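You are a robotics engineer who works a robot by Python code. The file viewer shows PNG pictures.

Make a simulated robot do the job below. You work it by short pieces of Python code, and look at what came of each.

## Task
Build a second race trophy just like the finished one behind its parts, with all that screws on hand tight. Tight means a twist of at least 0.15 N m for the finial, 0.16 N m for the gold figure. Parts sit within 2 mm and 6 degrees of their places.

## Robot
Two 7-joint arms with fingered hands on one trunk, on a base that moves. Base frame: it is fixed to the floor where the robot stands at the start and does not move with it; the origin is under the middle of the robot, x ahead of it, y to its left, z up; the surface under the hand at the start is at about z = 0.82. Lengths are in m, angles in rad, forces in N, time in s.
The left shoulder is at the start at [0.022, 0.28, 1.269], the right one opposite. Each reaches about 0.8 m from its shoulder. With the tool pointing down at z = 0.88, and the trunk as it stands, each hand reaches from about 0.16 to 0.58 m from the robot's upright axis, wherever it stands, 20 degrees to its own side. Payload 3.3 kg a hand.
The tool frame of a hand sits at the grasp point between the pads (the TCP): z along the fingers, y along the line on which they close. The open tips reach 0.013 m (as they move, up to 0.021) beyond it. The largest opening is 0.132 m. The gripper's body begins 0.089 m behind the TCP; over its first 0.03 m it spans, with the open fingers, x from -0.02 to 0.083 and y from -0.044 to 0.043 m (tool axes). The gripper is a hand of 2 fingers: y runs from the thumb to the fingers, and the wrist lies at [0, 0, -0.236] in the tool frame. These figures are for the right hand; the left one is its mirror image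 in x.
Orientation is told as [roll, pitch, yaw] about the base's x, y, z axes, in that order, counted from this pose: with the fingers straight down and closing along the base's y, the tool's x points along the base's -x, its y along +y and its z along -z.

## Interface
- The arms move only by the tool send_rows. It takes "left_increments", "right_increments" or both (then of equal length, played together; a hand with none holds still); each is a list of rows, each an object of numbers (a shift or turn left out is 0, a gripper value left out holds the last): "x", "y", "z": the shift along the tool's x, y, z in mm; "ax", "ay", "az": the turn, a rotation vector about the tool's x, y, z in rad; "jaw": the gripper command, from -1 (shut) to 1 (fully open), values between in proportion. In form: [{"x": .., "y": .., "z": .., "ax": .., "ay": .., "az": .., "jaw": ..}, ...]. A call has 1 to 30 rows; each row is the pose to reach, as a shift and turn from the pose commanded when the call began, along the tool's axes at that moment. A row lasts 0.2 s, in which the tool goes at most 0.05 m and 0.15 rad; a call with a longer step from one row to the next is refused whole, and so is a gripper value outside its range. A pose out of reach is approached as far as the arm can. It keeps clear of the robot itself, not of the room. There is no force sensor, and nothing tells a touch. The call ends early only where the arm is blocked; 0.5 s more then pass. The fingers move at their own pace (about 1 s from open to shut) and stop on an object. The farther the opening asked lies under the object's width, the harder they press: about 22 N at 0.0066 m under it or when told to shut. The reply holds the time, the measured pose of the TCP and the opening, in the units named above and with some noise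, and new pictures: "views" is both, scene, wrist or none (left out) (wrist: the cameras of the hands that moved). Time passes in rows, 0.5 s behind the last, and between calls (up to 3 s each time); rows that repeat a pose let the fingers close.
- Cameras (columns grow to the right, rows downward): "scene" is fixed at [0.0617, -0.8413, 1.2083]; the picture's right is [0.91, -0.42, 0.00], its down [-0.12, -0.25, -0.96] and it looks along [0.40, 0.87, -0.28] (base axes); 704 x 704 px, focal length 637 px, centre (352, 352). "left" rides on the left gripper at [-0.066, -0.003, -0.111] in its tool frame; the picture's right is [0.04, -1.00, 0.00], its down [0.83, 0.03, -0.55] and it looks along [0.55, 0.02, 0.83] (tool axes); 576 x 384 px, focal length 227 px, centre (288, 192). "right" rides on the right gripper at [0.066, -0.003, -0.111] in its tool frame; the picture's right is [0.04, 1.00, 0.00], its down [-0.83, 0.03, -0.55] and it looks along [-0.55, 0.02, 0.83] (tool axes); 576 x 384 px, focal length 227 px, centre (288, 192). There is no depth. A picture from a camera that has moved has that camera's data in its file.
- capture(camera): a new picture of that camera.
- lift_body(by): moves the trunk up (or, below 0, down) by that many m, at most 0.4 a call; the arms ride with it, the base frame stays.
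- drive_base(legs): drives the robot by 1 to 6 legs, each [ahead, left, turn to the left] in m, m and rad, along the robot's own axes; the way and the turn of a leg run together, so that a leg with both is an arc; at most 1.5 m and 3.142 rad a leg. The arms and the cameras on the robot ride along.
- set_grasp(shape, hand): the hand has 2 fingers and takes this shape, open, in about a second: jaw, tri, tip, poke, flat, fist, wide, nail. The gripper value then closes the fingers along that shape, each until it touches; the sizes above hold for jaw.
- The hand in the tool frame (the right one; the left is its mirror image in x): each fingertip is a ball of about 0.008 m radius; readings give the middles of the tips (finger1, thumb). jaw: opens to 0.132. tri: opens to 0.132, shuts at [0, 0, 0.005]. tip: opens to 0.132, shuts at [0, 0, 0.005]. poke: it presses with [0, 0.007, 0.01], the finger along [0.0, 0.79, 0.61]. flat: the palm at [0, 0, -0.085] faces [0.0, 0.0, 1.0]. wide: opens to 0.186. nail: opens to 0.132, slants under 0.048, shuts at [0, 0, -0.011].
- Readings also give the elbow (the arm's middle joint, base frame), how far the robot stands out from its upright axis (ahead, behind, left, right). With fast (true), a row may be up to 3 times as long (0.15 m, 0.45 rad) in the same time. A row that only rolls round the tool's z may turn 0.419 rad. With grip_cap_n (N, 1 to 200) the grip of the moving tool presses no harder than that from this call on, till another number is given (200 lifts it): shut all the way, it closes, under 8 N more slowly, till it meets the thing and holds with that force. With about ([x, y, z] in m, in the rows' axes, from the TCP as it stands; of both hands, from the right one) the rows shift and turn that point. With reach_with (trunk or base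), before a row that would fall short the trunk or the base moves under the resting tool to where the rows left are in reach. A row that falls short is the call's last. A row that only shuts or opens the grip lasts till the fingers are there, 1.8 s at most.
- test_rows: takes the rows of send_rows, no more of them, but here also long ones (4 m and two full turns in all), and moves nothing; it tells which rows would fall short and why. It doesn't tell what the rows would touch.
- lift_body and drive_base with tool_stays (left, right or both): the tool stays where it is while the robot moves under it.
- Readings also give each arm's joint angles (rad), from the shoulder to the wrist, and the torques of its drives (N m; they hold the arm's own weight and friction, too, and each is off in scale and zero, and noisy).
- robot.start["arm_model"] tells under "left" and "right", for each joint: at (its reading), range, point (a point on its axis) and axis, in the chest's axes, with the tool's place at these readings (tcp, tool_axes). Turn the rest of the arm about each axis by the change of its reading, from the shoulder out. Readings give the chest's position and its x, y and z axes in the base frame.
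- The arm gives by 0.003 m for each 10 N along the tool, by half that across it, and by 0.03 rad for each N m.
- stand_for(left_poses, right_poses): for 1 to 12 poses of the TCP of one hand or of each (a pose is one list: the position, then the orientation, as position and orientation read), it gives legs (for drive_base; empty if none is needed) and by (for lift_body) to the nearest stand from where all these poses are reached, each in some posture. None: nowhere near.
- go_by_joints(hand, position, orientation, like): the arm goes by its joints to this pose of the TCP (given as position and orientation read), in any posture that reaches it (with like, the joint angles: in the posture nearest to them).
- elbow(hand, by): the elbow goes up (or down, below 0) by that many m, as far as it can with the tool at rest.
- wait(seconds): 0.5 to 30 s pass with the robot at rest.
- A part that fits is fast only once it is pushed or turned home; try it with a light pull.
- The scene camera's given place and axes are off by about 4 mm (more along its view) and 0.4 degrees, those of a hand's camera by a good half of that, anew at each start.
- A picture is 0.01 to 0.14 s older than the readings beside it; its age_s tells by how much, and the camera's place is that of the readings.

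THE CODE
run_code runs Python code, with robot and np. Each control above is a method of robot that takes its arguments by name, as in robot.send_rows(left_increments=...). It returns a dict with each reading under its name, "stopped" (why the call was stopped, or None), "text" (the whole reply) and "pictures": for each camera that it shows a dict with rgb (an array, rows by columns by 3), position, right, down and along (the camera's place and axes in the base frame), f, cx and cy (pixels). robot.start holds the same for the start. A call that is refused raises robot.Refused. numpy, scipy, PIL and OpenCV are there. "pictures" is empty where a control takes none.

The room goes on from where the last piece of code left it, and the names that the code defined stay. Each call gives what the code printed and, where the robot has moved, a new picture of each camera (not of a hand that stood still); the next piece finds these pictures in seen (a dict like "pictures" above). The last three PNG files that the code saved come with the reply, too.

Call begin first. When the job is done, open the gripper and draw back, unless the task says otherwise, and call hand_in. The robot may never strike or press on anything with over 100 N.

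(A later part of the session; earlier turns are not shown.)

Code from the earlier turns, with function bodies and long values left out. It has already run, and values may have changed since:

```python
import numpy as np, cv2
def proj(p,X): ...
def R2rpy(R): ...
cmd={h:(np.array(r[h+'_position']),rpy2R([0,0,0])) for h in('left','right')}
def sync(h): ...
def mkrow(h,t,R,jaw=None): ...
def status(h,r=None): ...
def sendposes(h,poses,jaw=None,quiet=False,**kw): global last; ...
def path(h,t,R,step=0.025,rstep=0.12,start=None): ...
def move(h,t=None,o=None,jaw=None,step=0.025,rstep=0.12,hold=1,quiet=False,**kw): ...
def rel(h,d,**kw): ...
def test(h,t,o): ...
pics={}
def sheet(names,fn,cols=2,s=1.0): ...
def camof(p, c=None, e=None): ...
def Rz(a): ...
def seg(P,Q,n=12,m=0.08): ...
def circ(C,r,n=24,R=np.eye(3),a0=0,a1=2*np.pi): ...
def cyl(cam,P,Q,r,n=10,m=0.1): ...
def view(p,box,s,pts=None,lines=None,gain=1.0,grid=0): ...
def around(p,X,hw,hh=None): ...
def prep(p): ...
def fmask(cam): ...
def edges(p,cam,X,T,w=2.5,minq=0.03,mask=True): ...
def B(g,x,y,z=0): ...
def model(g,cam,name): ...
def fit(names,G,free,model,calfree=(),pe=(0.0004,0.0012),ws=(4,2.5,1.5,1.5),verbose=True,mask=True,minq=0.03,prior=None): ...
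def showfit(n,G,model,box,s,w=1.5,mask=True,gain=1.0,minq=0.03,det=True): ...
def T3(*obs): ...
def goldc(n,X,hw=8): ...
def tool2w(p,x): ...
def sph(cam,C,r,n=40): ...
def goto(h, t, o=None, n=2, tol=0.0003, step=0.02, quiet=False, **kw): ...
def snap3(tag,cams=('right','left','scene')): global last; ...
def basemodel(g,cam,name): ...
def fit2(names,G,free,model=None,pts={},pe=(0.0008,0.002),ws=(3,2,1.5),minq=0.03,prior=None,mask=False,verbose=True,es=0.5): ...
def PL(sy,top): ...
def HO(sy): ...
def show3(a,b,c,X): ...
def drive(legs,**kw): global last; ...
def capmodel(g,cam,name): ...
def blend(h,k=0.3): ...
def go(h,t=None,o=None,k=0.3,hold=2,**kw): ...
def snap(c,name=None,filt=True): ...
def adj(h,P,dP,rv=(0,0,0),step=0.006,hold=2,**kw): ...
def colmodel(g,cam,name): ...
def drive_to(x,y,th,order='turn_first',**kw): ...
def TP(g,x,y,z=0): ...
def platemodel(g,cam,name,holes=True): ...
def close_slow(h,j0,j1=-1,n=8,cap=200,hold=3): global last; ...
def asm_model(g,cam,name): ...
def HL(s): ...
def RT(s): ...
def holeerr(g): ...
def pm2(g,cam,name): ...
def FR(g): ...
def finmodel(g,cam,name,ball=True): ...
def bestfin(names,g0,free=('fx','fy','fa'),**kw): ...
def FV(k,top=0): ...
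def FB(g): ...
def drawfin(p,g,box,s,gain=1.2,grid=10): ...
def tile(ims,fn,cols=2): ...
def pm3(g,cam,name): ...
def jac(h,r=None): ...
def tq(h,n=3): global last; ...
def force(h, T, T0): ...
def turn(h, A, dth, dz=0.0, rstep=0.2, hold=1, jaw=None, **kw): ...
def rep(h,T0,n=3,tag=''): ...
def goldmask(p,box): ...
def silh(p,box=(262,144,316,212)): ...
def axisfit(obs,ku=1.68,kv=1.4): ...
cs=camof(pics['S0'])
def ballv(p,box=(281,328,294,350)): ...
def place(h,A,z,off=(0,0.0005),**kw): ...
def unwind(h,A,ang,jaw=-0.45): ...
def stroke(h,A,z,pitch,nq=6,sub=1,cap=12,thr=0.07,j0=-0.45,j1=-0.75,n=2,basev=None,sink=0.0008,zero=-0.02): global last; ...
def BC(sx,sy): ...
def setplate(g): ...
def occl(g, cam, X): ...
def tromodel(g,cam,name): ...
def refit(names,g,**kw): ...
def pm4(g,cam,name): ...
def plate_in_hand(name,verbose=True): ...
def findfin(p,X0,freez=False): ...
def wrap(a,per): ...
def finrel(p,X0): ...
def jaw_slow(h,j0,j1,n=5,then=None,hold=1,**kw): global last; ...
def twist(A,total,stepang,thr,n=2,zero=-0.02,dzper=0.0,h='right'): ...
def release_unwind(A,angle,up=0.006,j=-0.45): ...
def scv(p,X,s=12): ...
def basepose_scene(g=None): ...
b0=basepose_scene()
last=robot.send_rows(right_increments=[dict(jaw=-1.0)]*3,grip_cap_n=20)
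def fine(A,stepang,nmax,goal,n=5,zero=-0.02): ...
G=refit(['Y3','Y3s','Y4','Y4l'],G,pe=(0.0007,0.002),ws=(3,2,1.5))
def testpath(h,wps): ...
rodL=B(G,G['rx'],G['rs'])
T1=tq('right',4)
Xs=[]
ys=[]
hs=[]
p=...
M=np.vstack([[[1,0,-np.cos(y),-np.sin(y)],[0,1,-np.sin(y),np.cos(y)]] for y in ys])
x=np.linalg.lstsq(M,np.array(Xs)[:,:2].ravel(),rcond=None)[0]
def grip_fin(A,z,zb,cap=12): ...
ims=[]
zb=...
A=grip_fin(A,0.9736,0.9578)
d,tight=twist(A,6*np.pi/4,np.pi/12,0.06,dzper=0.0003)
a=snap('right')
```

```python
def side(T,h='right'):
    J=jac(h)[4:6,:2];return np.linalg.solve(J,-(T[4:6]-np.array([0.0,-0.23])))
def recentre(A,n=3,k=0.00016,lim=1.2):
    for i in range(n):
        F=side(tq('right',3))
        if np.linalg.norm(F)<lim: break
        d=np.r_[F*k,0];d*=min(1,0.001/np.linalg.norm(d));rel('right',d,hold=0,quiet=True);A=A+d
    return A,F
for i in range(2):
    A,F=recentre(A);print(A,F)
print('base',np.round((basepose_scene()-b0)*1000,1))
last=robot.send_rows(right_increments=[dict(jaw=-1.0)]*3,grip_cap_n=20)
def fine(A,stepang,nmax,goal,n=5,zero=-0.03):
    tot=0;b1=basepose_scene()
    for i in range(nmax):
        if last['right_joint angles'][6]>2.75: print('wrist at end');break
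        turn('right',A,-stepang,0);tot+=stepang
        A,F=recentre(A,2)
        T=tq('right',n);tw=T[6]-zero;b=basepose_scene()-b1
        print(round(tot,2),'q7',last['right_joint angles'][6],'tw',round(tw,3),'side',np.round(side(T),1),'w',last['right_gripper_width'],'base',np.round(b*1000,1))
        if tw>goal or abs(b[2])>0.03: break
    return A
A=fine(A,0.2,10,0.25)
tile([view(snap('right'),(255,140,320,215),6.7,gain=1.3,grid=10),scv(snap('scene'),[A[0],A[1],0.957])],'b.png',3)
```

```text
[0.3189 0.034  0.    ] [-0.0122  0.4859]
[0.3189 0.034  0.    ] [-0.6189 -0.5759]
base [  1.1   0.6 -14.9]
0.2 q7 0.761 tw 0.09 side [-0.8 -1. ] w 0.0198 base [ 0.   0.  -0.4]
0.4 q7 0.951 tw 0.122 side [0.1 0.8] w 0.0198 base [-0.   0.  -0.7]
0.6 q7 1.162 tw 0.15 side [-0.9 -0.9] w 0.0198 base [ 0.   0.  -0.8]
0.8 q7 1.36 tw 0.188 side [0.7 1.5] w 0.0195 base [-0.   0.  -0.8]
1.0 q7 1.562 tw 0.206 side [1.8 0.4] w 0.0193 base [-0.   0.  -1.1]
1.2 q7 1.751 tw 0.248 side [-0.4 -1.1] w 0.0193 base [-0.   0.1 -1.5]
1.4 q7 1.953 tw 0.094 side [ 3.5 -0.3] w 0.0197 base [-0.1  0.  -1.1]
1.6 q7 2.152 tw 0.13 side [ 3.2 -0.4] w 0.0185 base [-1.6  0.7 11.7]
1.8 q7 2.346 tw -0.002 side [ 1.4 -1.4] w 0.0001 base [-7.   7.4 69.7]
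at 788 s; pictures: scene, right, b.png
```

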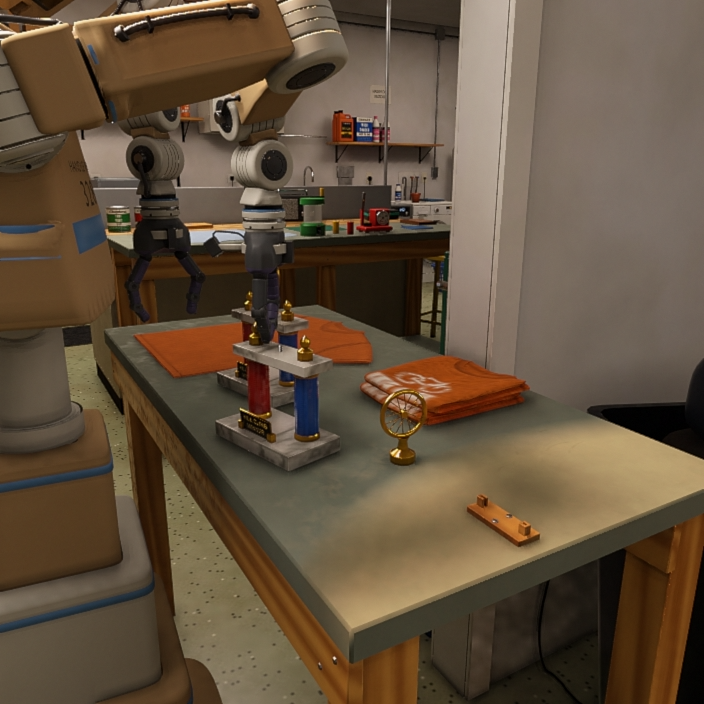

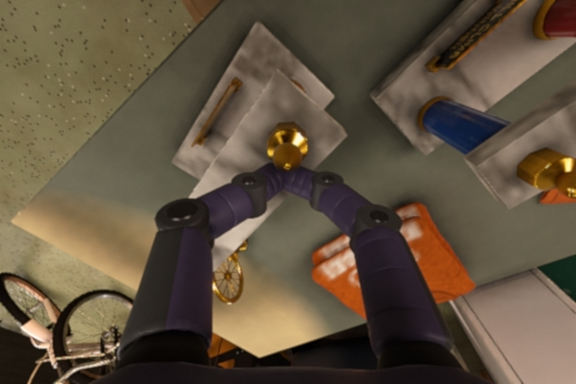

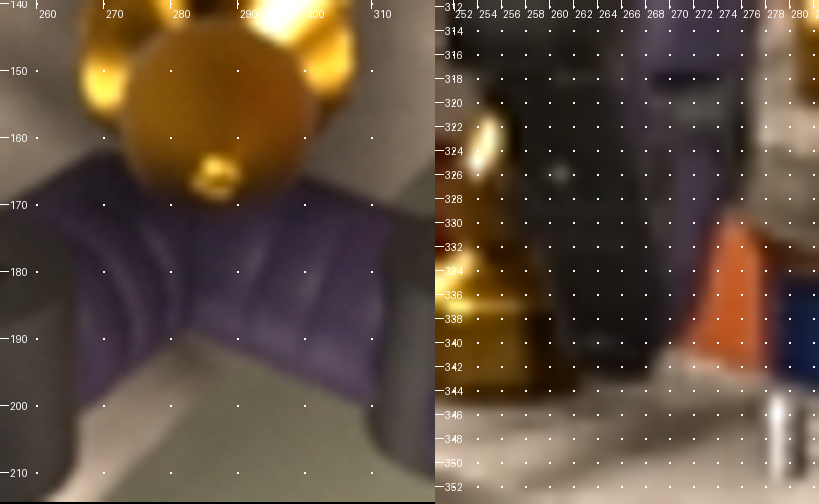

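```python
t,R=cmd['right'];move('right',t+R@np.array([-0.003,0,-0.003]),hold=1)
rel('right',[0,0,0.05],step=0.008)
go('right',[0.33,-0.015,1.035],[0,0,0.4],jaw=0.3);snap('right','Y5');snap('scene','Y5s')
go('right',[0.33,-0.015,1.035],[0,0,1.9]);snap('right','Y6');snap('left','Y6l')
g=dict(G);bb=basepose_scene(dict(G,bx=G['bx']-0.006,by=G['by']+0.007,ba=G['ba']+0.055));g.update(bx=bb[0],by=bb[1],ba=bb[2]);print(bb)
G=refit(['Y5','Y5s','Y6','Y6l'],setplate(g),pe=(0.0007,0.002),ws=(5,3,2,1.5))
tile([showfit('Y5s',G,tromodel,(205,290,365,480),4.5,gain=1.2),showfit('Y5',G,tromodel,(160,10,420,200),4,gain=1.2)],'b.png')
```

```text
right t=789.0 pos[0.326  0.0334 0.9772] rpy[ 0.001 -0.005 -0.567] w=0.0001 err_mm[-0.   1.9  0.8] err_rad[-0.003 -0.006  0.004] q[ 1.88  0.   -1.86  1.78 -1.23  0.23  2.34] tq[13.14, 1.04, 6.45, -2.04, 0.01, -0.2, -0.02] 
right t=790.9 pos[0.3256 0.032  1.0266] rpy[ 0.001 -0.005 -0.567] w=0.0001 err_mm[-0.4  0.5  0.2] err_rad[-0.003 -0.006  0.004] q[ 2.02  0.02 -1.82  1.8  -1.23  0.36  2.35] tq[12.77, 2.3, 6.29, -2.25, -0.03, -0.25, 0.0] 
right t=793.4 pos[ 0.3312 -0.0135  1.0357] rpy[ 0.003 -0.004  0.399] w=0.0837 err_mm[1.2 1.5 0.7] err_rad[ 0.004 -0.003 -0.001] q[ 2.13  0.15 -1.95  1.94 -1.11  0.39  1.37] tq[12.81, 0.64, 5.97, -2.5, -0.1, -0.14, 0.01] 
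right t=796.5 pos[ 0.3319 -0.0166  1.0352] rpy[0.002 0.    1.902] w=0.0837 err_mm[ 1.9 -1.6  0.2] err_rad[-0.001  0.002  0.002] q[ 2.24  0.1  -2.1   1.95 -0.92  0.45 -0.09] tq[12.13, 1.87, 5.18, -2.75, -0.04, -0.3, 0.0] 
[ 0.3171 -0.0157  0.3529]
{'bx': (0.3165, 0.0003), 'by': (-0.0154, 0.0003), 'ba': (0.3496, 0.0023), 'tx': (0.3285, 0.0002), 'ty': (-0.0117, 0.0003), 'ta': (0.3618, 0.0018)}
Y5 92 med 0.08 e [ 0.4  0.1 -0.3  1.8 -3.  -0.6] pts []
Y5s 113 med 0.18 e [0. 0. 0. 0. 0. 0.] pts []
Y6 88 med 0.11 e [ 0.3  0.5  0.3 -0.2  0.7 -0.5] pts []
Y6l 91 med 0.27 e [ 0.2 -0.8 -0.1 -1.6 -0.2  0.9] pts []
plate vs base [  0.4  -0.7 114.5] 0.0122 moved [ 0.0133 -0.0036  0.2306]
at 797 s; pictures: scene, right, b.png
```

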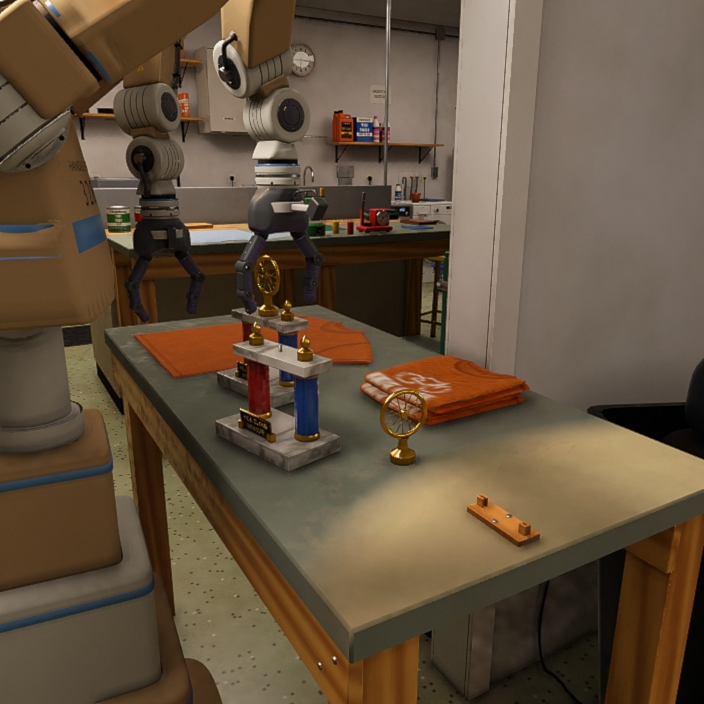

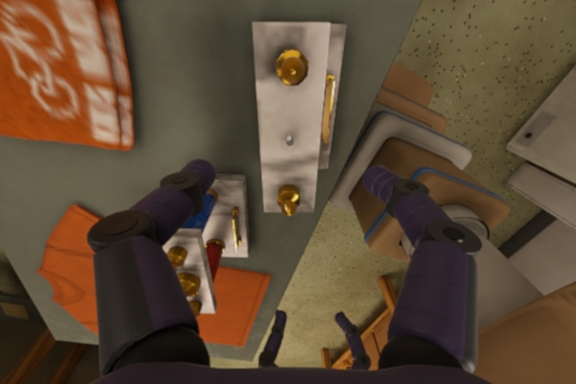

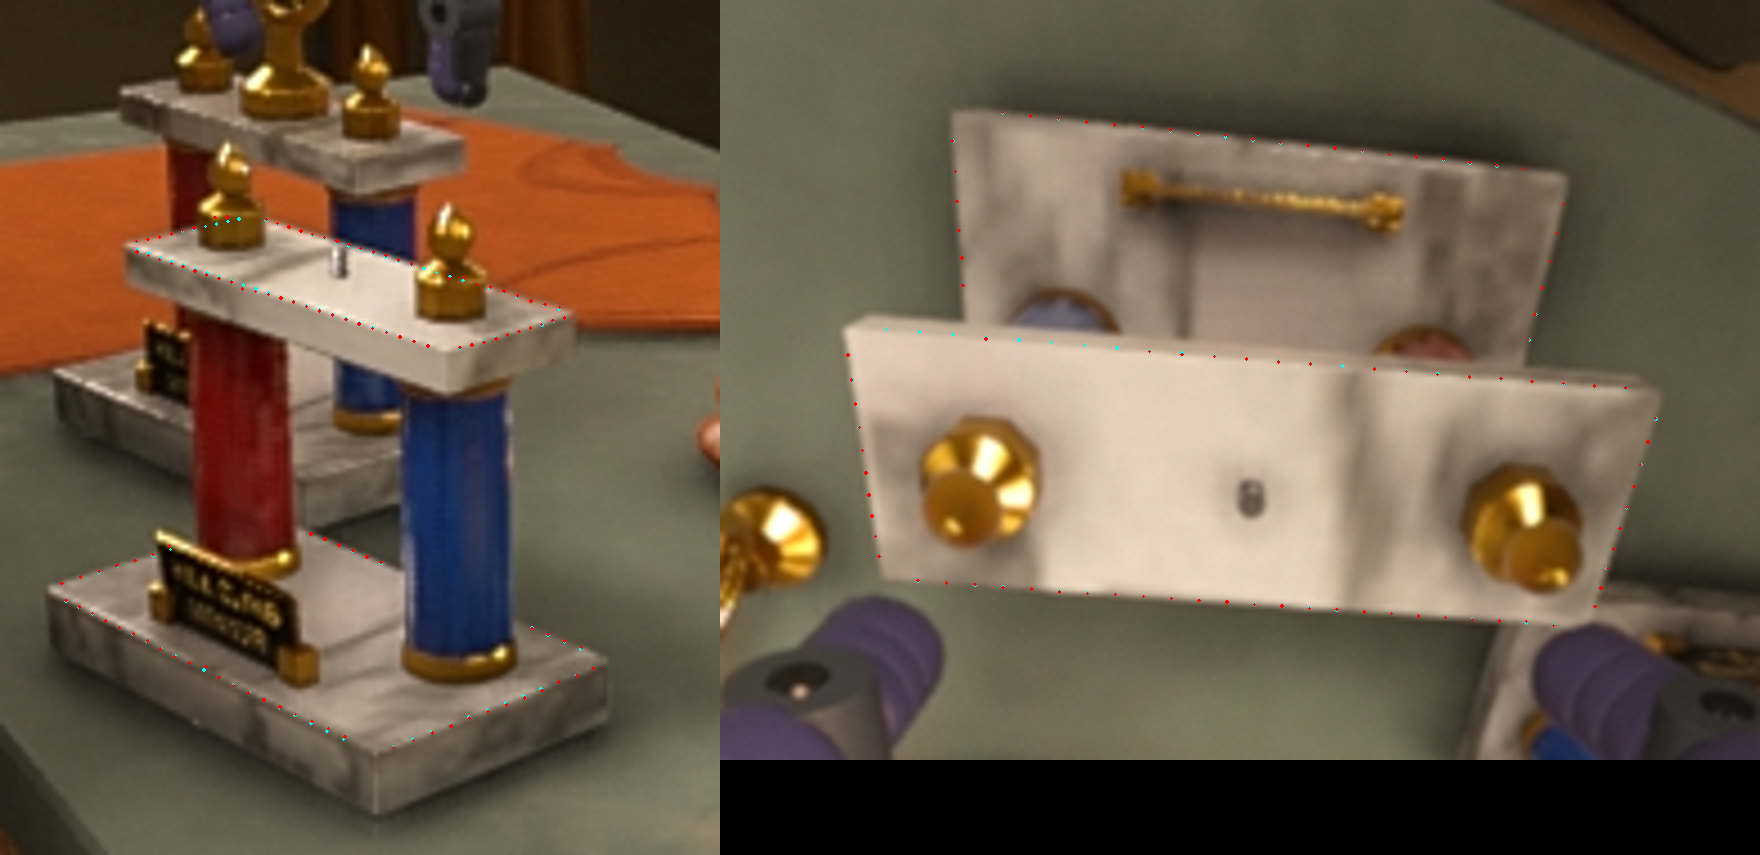

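```python
def facet_world(A,n=3):
    v=[]
    for i in range(n):
        p=snap('right','cur');X,dy,r,d=finrel(p,np.array([A[0],A[1],0.957]));v.append(np.r_[X[:2]-(p['tool'][1]@np.array([0.0008,0,0]))[:2],dy,r])
    return np.mean(v,0)
def check_fin(s,yaw):
    A=B(G,G['rx'],s*G['rs'])
    go('right',[A[0],A[1],1.03],[0,0,yaw],jaw=-0.45,quiet=True)
    for z in(1.01,0.995,0.987,0.981): go('right',[A[0],A[1],z],[0,0,yaw],step=0.006,quiet=True)
    v=facet_world(A);print('seen',v);assert np.linalg.norm(v[:2]-A[:2])<0.003 and v[3]<1.5
    A=np.r_[v[:2],0];move('right',[A[0],A[1],0.981],Rz(v[2]-0.03)@cmd['right'][1],quiet=True)
    g=plate_in_hand('cur');v0=facet_world(A);print('before',v0);R_before=cmd['right'][1].copy()
    zero=tq('right',6)[6]
    z=g['tz']+0.0166;assert abs(z-0.9736)<0.002
    move('right',np.array([A[0],A[1],z])+cmd['right'][1]@np.array([0,0.0004,0]),step=0.002,quiet=True)
    jaw_slow('right',-0.45,-0.75,5,then=-1,grip_cap_n=20);assert 0.016<last['right_gripper_width']<0.026
    A,F=recentre(A,3);tot=0
    for i in range(8):
        turn('right',A,-0.06,0);tot+=0.06;A,F=recentre(A,1);T=tq('right',5);tw=T[6]-zero
        print(round(tot,2),'tw',round(tw,3),'side',np.round(side(T),1),'w',last['right_gripper_width'])
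        if tw>0.19 or np.linalg.norm(side(T))>3.5: break
    release_unwind(A,tot,up=0.981-z);v1=facet_world(A);print('after',v1,'finial turned',round(v1[2]-v0[2],3))
    rel('right',[0,0,0.05],step=0.01,quiet=True)
check_fin(1,2.6)
```

```text
seen [0.3087 0.0414 0.1045 0.6755]
plate seen minus model mm [-0.6 -0.2 -1.7] 0.0 TCP above plate 0.0258
before [0.309  0.0401 0.0134 0.9916]
0.06 tw 0.109 side [0.1 0.1] w 0.018
0.12 tw 0.171 side [0.4 0.3] w 0.0178
0.18 tw -0.005 side [-3.1  2.8] w 0.0156
after [0.3092 0.0402 0.1736 0.8385] finial turned 0.16
at 832 s; pictures: scene, right
```

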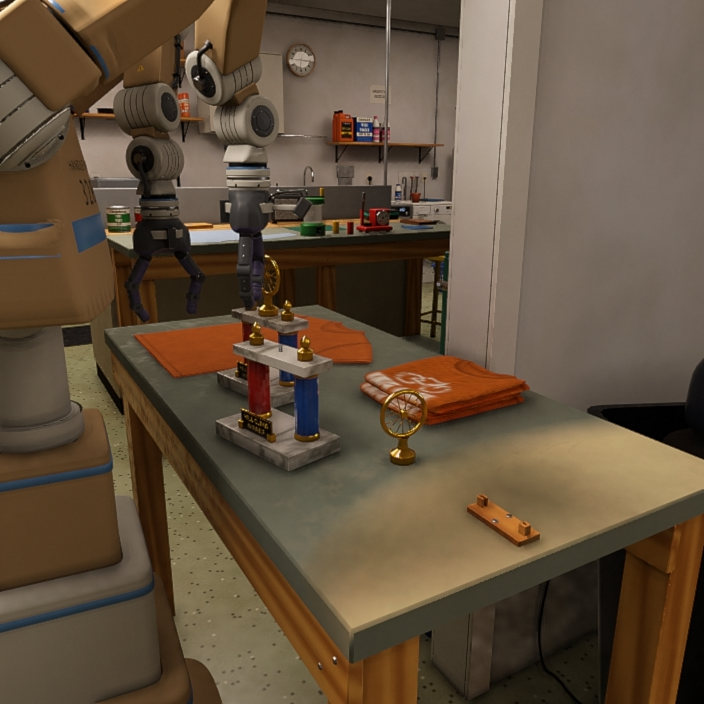

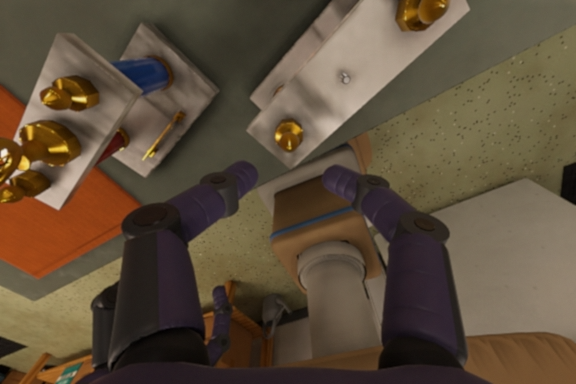

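```python
s=snap('scene','tmpS');rodL=B(G,G['rx'],G['rs']);rodR=B(G,G['rx'],-G['rs'])
print(basepose_scene(),bb)
go('right',[0.33,-0.015,1.035],[0,0,1.9],jaw=0.3);go('right',[0.33,-0.015,1.035],[0,0,0.4]);snap('right','Y7');snap('scene','Y7s')
tile([view(pics[n],(243,316,272,350),14,gain=1.6) for n in('Y5s','Y7s')]+[view(pics[n],around(pics[n],rodL+[0,0,0.128],24),10,gain=1.3,grid=5) for n in('Y5','Y7')],'b.png',4)
```

```text
[ 0.3173 -0.0158  0.3525] [ 0.3171 -0.0157  0.3529]
right t=833.4 pos[ 0.3295 -0.0147  1.0328] rpy[ 0.007 -0.006  1.895] w=0.0849 err_mm[-0.5  0.3 -2.2] err_rad[ 0.003  0.009 -0.005] q[ 2.23  0.11 -2.1   1.95 -0.92  0.45 -0.08] tq[11.97, 1.18, 4.89, -3.01, -0.07, -0.19, -0.07] 
right t=836.6 pos[ 0.3292 -0.014   1.0336] rpy[-0.001  0.005  0.4  ] w=0.0849 err_mm[-0.8  1.  -1.4] err_rad[-0.003  0.004  0.   ] q[ 2.13  0.15 -1.95  1.93 -1.11  0.41  1.37] tq[12.98, 1.98, 5.93, -2.46, -0.05, -0.25, -0.02]
at 837 s; pictures: scene, right, b.png
```

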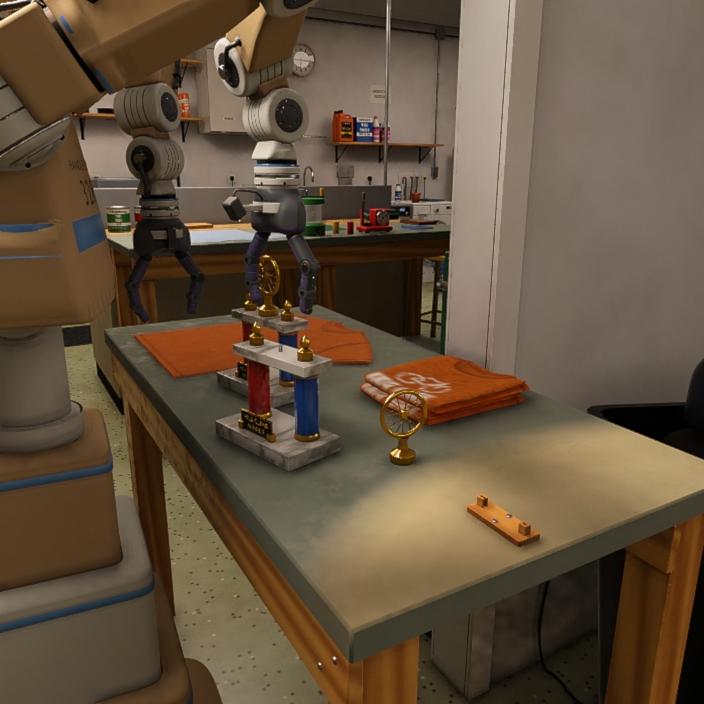

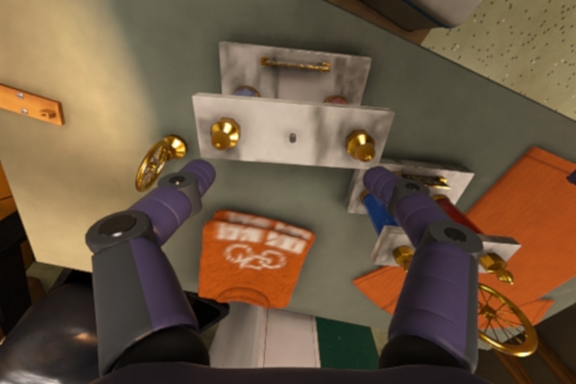

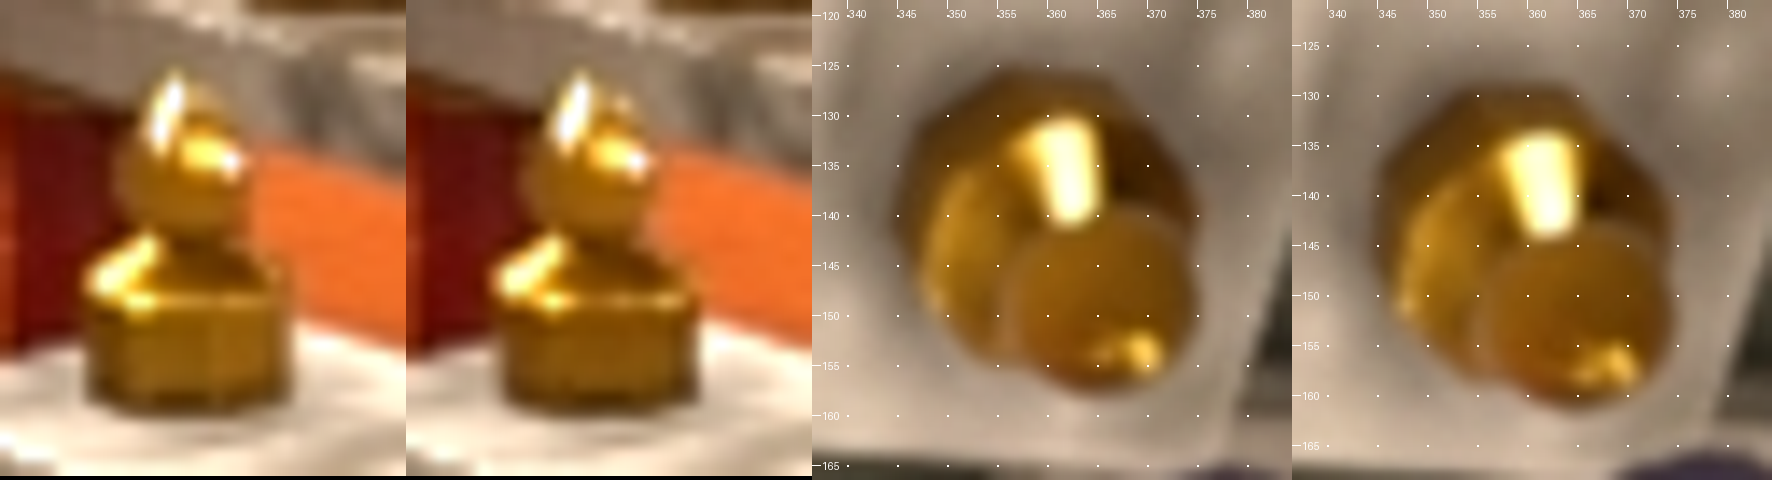

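```python
A=np.r_[rodL[:2],0];yaw=0.75
go('right',[A[0],A[1],1.03],[0,0,yaw],jaw=-0.45,quiet=True)
for z in(1.01,0.997,0.988,0.983,0.979): go('right',[A[0],A[1],z],[0,0,yaw],step=0.006,quiet=True)
status('right')
v=facet_world(A);print(v,A);g=plate_in_hand('cur')
p=pics['cur'];gg=dict(G,fx=v[0]+(p['tool'][1]@[0.0008,0,0])[0],fy=v[1]+(p['tool'][1]@[0.0008,0,0])[1],fz=0.957,fa=yaw+v[2]-np.pi/8,f1=0,f2=0)
tile([view(p,(255,135,325,205),10,gain=1.3,grid=5),drawfin(p,gg,(255,135,325,205),10),showfit('cur',g,pm4,(130,0,400,260),2,mask=False)],'b.png',3)
```

```text
right t=843.2 pos[0.3099 0.0403 0.979 ] rpy[-0.003  0.001  0.748] w=0.0363 err_mm[ 0.6 -0.2  0. ] err_rad[-0.002 -0.001 -0.001] q[ 2.02 -0.07 -2.    1.86 -1.02  0.29  1.16] tq[12.55, 2.06, 5.81, -2.07, -0.02, -0.24, -0.01] 
[ 0.3099  0.042  -0.2951  0.5648] [0.309  0.0406 0.    ]
plate seen minus model mm [ 0.6  0.2 -0.2] 0.0024 TCP above plate 0.0222
at 843 s; pictures: scene, right, b.png
```

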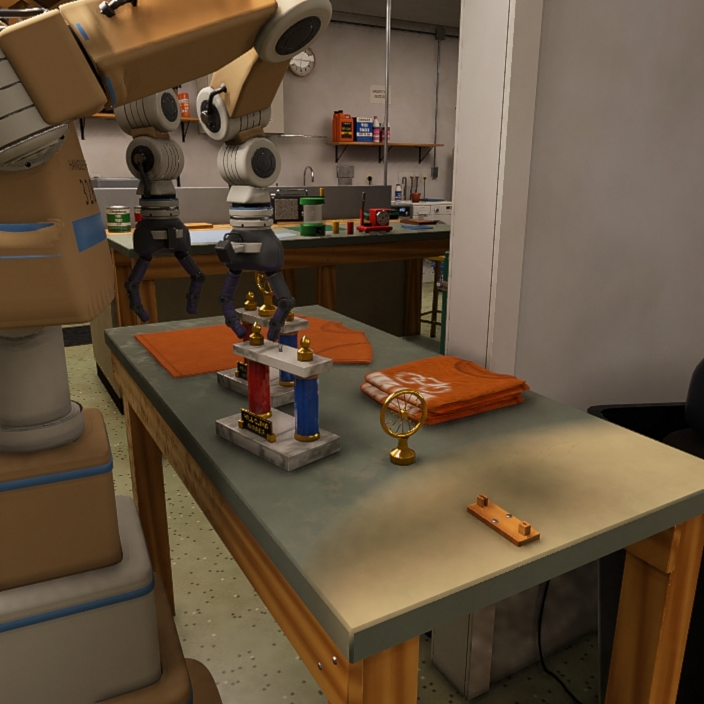

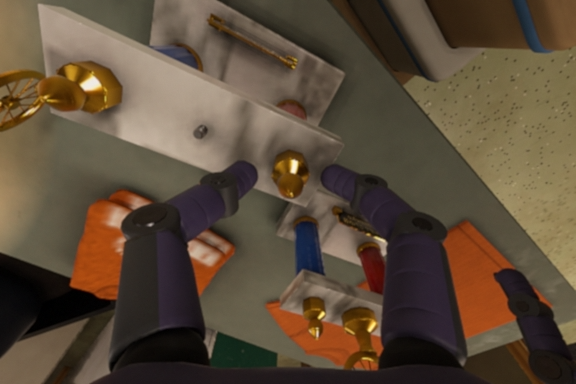

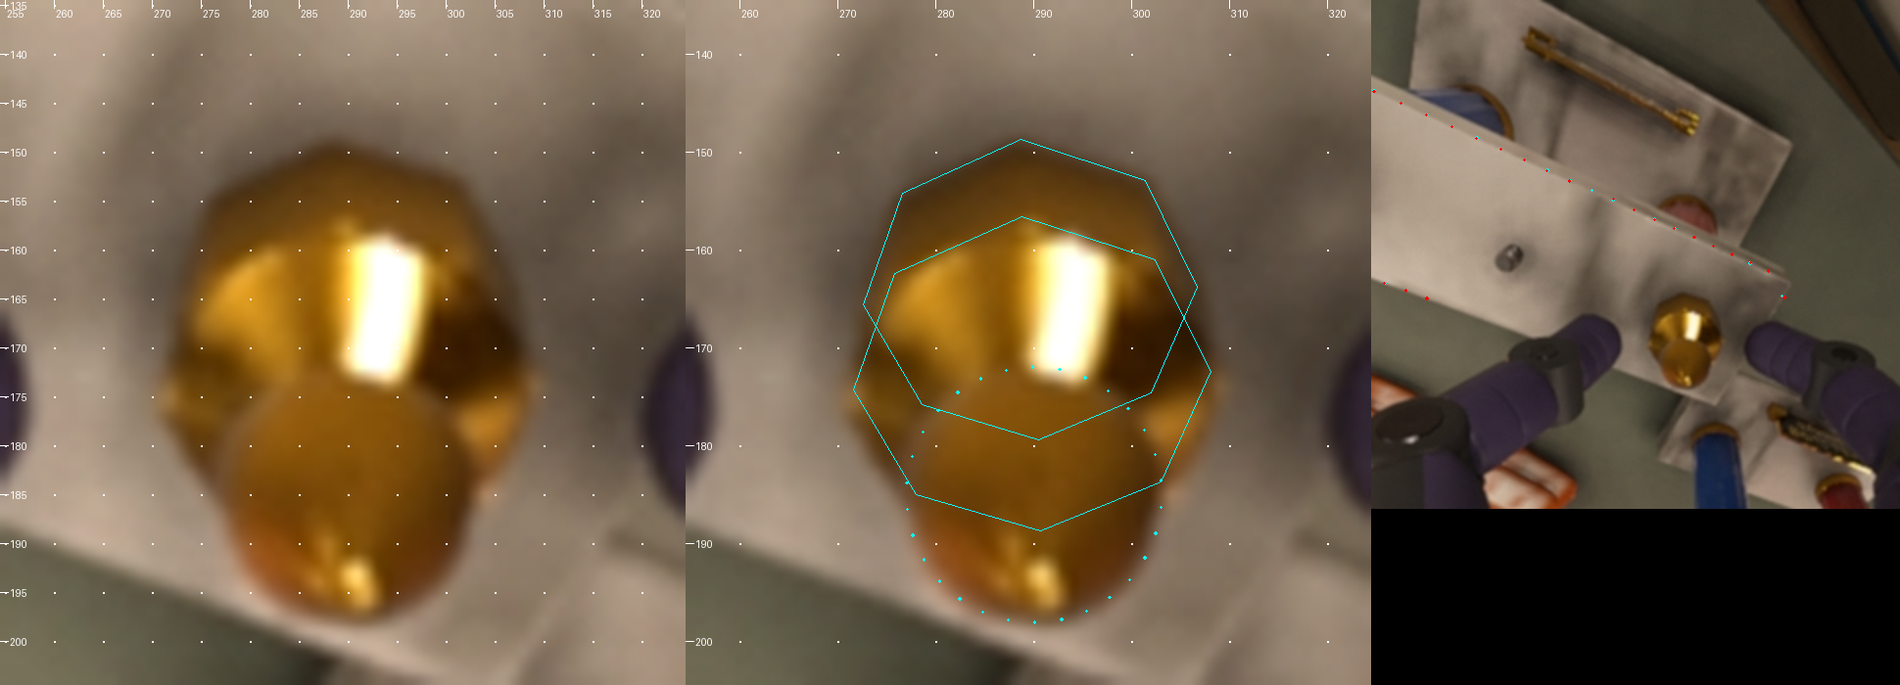

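```python
print(G)
ps=snap3('now')
tile([view(ps[0],(0,0,576,384),1.5),view(ps[1],(0,0,576,384),1.5),view(ps[2],(150,150,600,550),2)],'b.png',2)
status('right');status('left')
```

```text
{'bx': np.float64(0.31654198692503943), 'by': np.float64(-0.015376311396546173), 'ba': np.float64(0.34955470211471024), 'bL': np.float64(0.17432375906607014), 'bW': np.float64(0.09605058605699761), 'bz': np.float64(0.8424874227348106), 'rx': np.float64(0.012101750416286132), 'rs': np.float64(0.05517273044048436), 'rr': np.float64(0.0025602425799241568), 'ux': np.float64(0.4063970544209989), 'uy': np.float64(0.003309600909662826), 'cz': np.float64(0.9196841285998064), 'cr': np.float64(0.018162504741590955), 'ex': np.float64(0.31631445259726787), 'ey': np.float64(-0.30722636420874727), 'px': -0.034, 'py': 0, 'pz': 0.03, 'pa': 0, 'pb': 0, 'pc': 0, 'pL': 0.07, 'pH': 0.03, 'hx': -0.0341, 'hy': 0.0346, 'hz': 0.0075, 'tr': 0.0165, 'tx': np.float64(0.32850340406989426), 'ty': np.float64(-0.011734695554806407), 'tz': np.float64(0.9570122764816203), 'ta': np.float64(0.36180035399416677), 'tL': np.float64(0.1609495099308778), 'tW': np.float64(0.05253840953428348), 'tr1': 0, 'tr2': 0, 'hr': np.float64(0.0034027705982316533), 'hs': np.float64(0.05524168038709857), 'tt': np.float64(0.013251324465811913), 'rz': np.float64(0.12454464328457421), 'fx': 0.722, 'fy': -0.241, 'fz': 0.82, 'fa': 0.1, 'f1': 0, 'f2': 0, 'fR': 0.011, 'fh': 0.0115, 'fb': 0.0248, 'fr': 0.0072}
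right t=843.7 pos[0.3098 0.0403 0.979 ] rpy[-0.003 -0.001  0.748] w=0.0363 err_mm[ 0.5 -0.2  0. ] err_rad[-0.001 -0.002 -0.001] q[ 2.02 -0.07 -2.    1.86 -1.02  0.29  1.16] tq[12.4, 2.36, 5.71, -2.22, -0.03, -0.19, -0.04] 
left t=843.7 pos[0.2106 0.2086 0.9835] rpy[-0.005 -0.002  1.867] w=0.0655 err_mm[ 0.1 -1.1 -1.3] err_rad[ 0.002 -0.002  0.004] q[ 2.35 -0.09 -2.19  2.42 -0.59  0.09  1.03] tq[8.13, 2.1, 2.89, -1.42, 0.04, 0.02, 0.06]
at 844 s; pictures: scene, b.png
```

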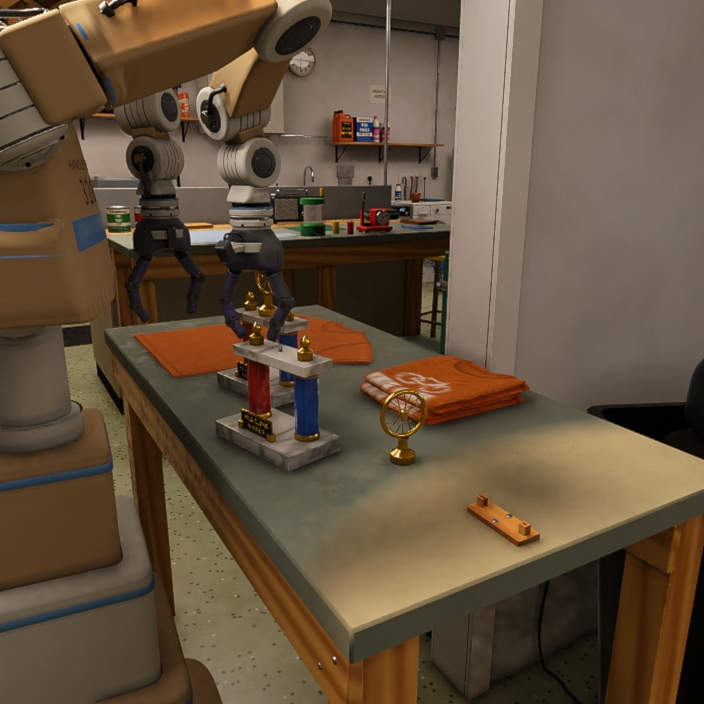

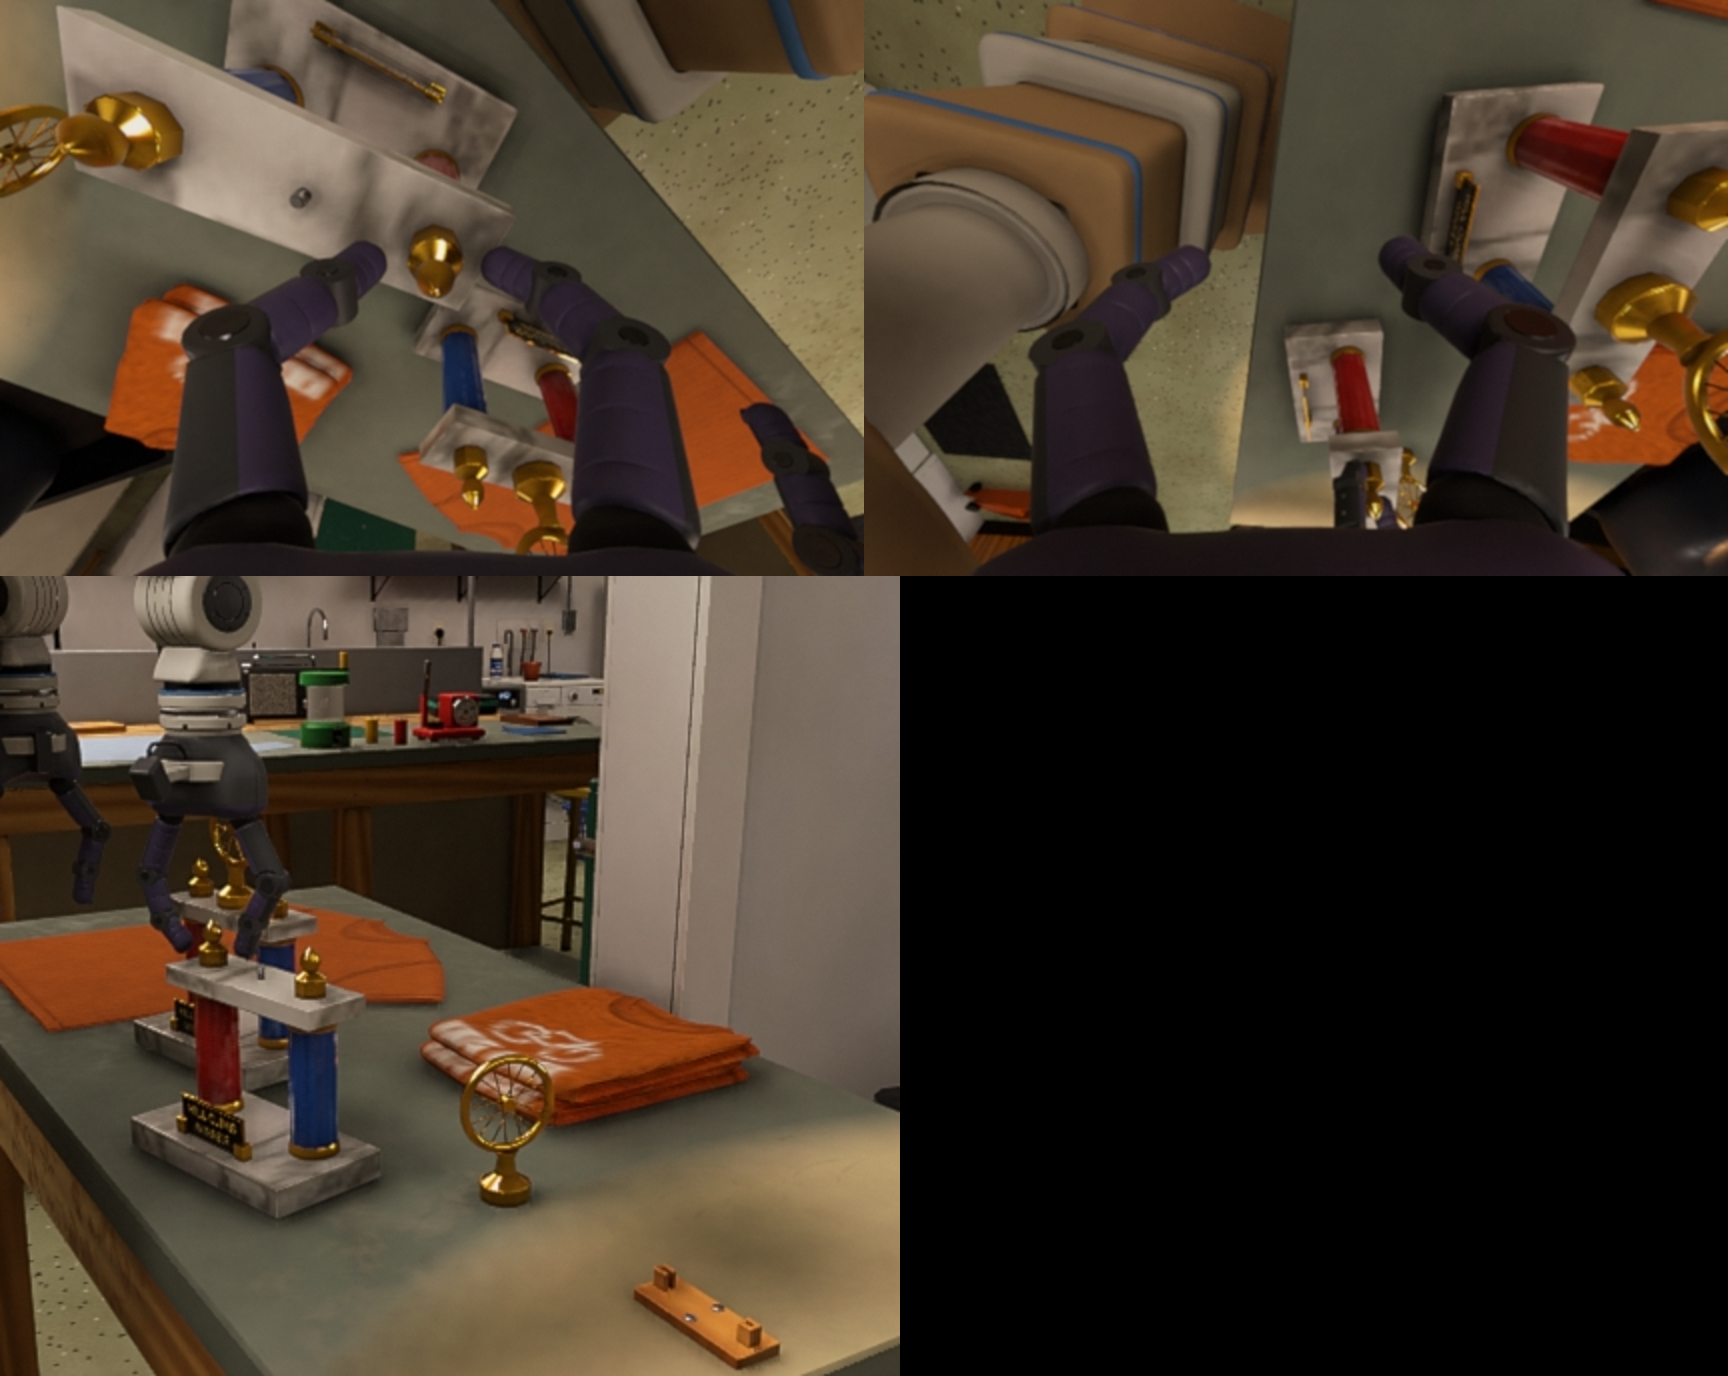

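```python
A=np.array([0.3095,0.0413,0])
v=facet_world(A);print(v)
A=np.r_[v[:2],0]
move('right',[A[0],A[1],0.979],Rz(v[2]+0.08)@cmd['right'][1],step=0.002,quiet=True)
v0=facet_world(A);print('now',v0,'cmd',cmd['right'][0],R2rpy(cmd['right'][1]))
g=plate_in_hand('cur')
M=[]
for i in range(8):
    last=robot.wait(seconds=0.5);M.append(np.r_[last['right_position'],last['right_orientation'],last['right_joint torques']])
print(np.round(np.mean(M,0),4))
p=pics['cur'];X,dy,r,d=finrel(p,np.array([A[0],A[1],0.957]));print('in hand',np.round(d*1000,1))
view(p,(228,120,348,220),8).save('b.png')
```

```text
[ 0.31    0.0419 -0.296   0.5355]
now [ 0.3101  0.0415 -0.0843  0.8066] cmd [0.31   0.0419 0.979 ] [-0.0009  0.0003  0.5334]
plate seen minus model mm [ 0.7  0.5 -0.2] 0.0034 TCP above plate 0.0222
[ 0.3105  0.0421  0.9802 -0.003  -0.001   0.532  12.5562  2.0738  5.8825 -2.2438 -0.02   -0.1987 -0.0312]
in hand [ 1.  -0.4 22. ]
at 849 s; pictures: scene, right, b.png
```

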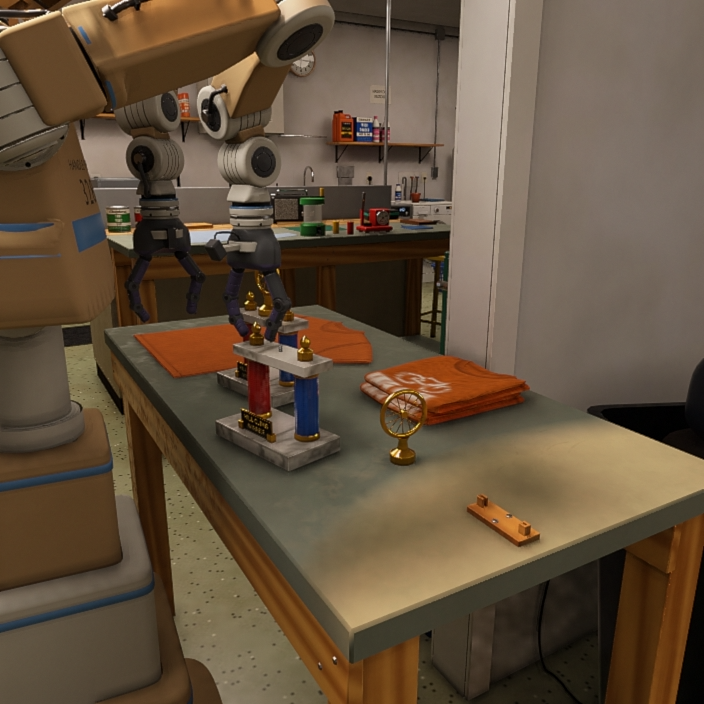

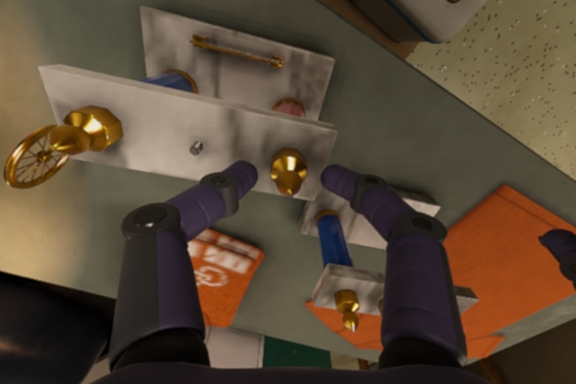

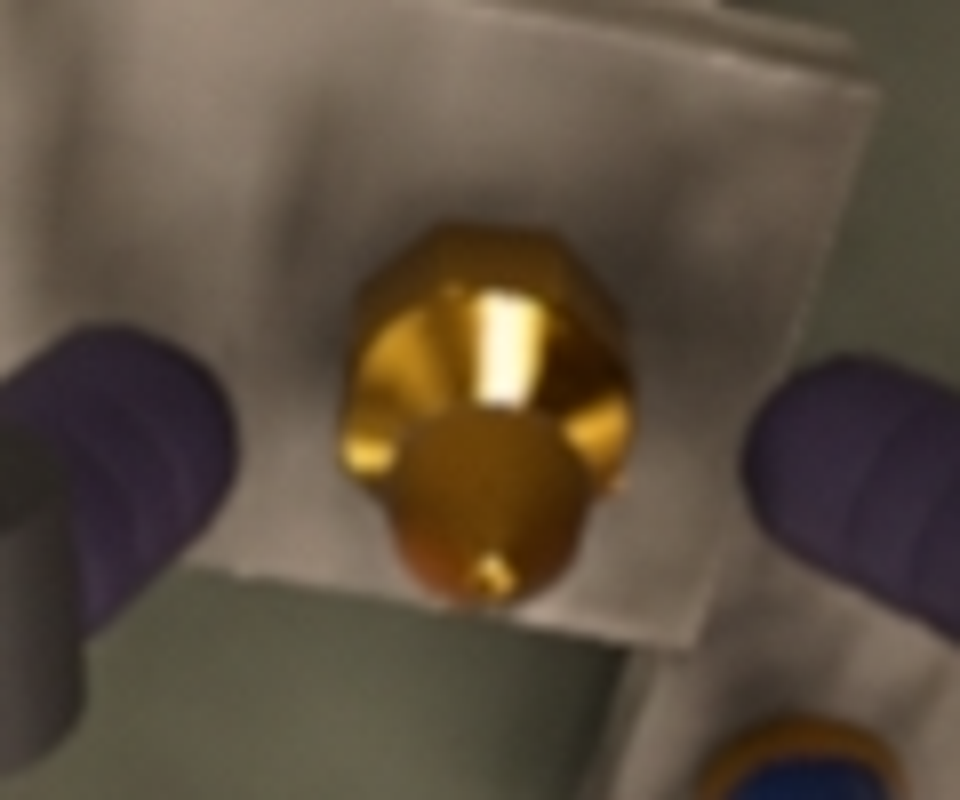

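```python
T0=np.mean(M,0)[6:];zero=T0[6]
A=np.array([0.31005,0.0417,0])
yaw_before=R2rpy(cmd['right'][1])[2]+v0[2]
move('right',np.array([A[0],A[1],0.979-0.0056])+cmd['right'][1]@np.array([0,0.0004,0]),step=0.002,quiet=True)
T1=tq('right',4);print('lowered',np.round(T1,2),side(T1))
jaw_slow('right',-0.45,-0.75,6,then=-1,grip_cap_n=22)
T2=tq('right',5);print('closed',np.round(T2,2),side(T2),last['right_gripper_width'],last['right_fingertips'])
p=snap('right','cur');X,dy,r,d=finrel(p,np.array([A[0],A[1],0.957]));print('in hand',np.round(d*1000,1),dy,r)
view(p,(228,120,348,220),8).save('b.png')
```

```text
lowered [12.57  1.87  5.83 -2.23  0.   -0.2  -0.04] [0.1132 0.0283]
closed [12.51  2.13  5.44 -1.92 -0.45  0.13 -0.05] [0.9592 1.9014] 0.022 [[0.001, 0.0149, 0.0041], [0.0005, -0.0164, 0.003]]
in hand [ 2.3 -0.  16.4] -0.04581649621442374 0.48853846467895595
at 855 s; pictures: scene, right, b.png
```

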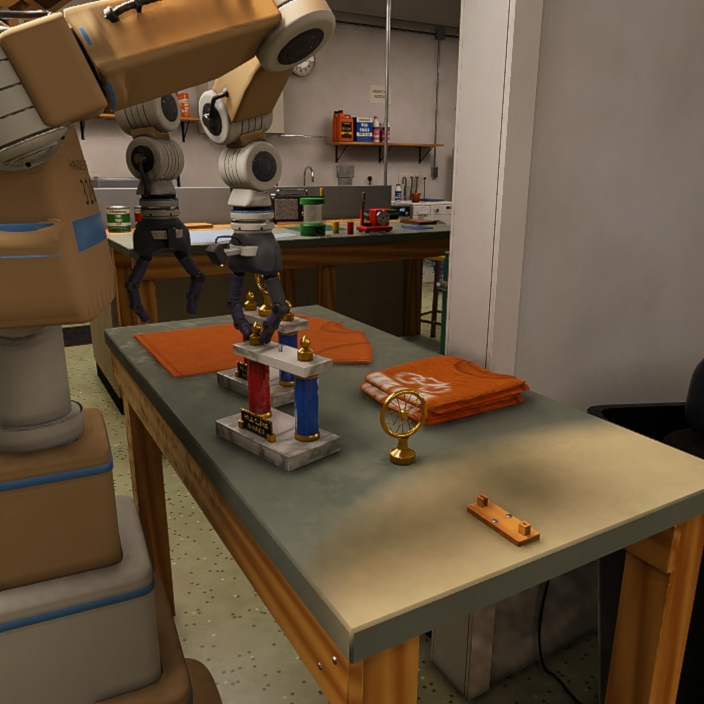

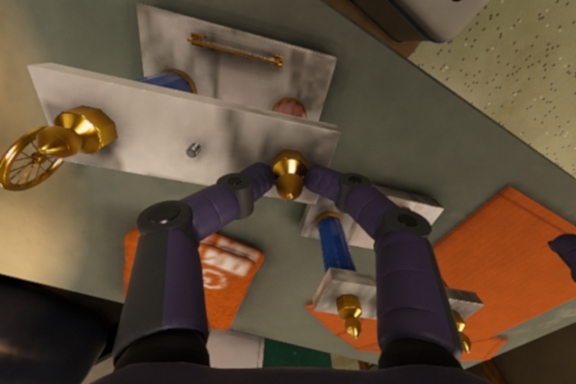

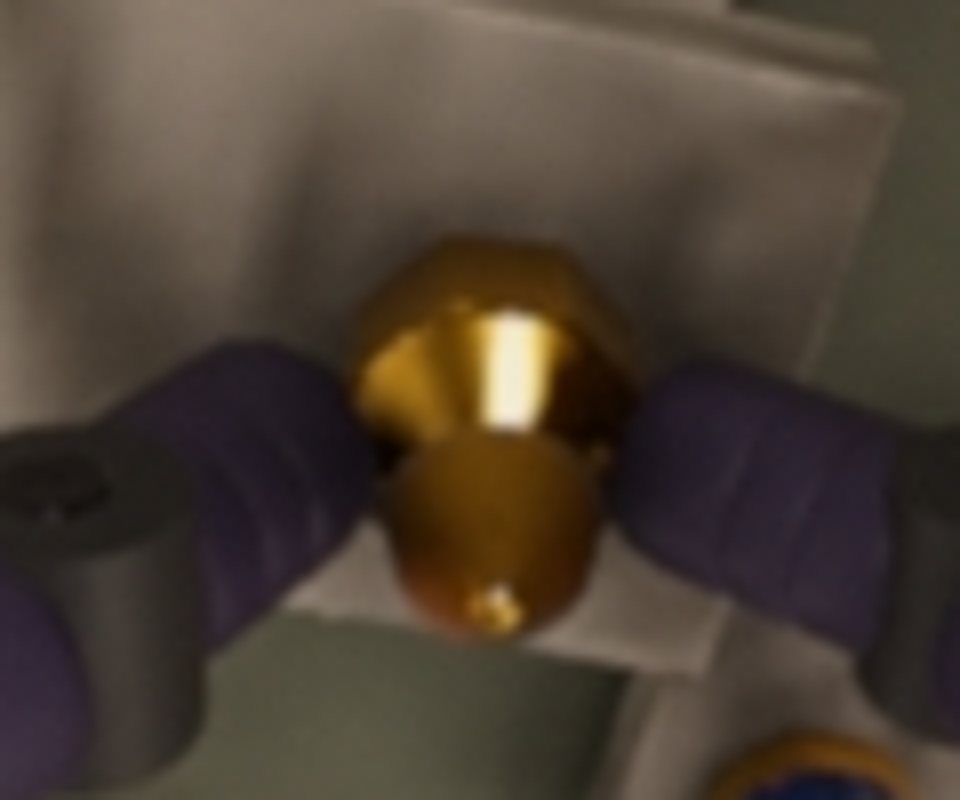

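```python
def sidetool(T): 
    F=side(T);return (cmd['right'][1].T@np.r_[F,0])[:2]
print('before',sidetool(T2))
jaw_slow('right',-0.8,-0.5,6,hold=2)
T1=tq('right',3);print('open',np.round(T1,2),sidetool(T1))
dd=cmd['right'][1]@np.array([0.0008,0.0002,0]);rel('right',dd,quiet=True)
p=snap('right','cur');X,dy,r,d=finrel(p,np.array([A[0],A[1],0.957]));print('in hand open',np.round(d*1000,1),dy,r)
jaw_slow('right',-0.5,-0.75,6,then=-1,grip_cap_n=22)
T2=tq('right',5);print('closed',np.round(T2,2),sidetool(T2),last['right_gripper_width'],last['right_fingertips'])
p=snap('right','cur');X,dy,r,d=finrel(p,np.array([A[0],A[1],0.957]));print('in hand',np.round(d*1000,1),dy,r)
view(p,(228,120,348,220),8).save('b.png')
```

```text
before [-1.7927  1.1496]
open [12.61  1.85  5.86 -2.18 -0.02 -0.2  -0.04] [-0.1246  0.0411]
in hand open [ 1.  -0.3 16.4] -0.08871001749030133 0.8454870362981975
closed [12.75  2.16  6.09 -1.84 -0.29  0.33 -0.01] [-2.5061  0.4697] 0.022 [[-0.0006, 0.0153, 0.0037], [0.0001, -0.0173, 0.0034]]
in hand [ 1.1 -0.5 16.4] -0.03734550891521038 0.5026293015217519
at 863 s; pictures: scene, b.png
```

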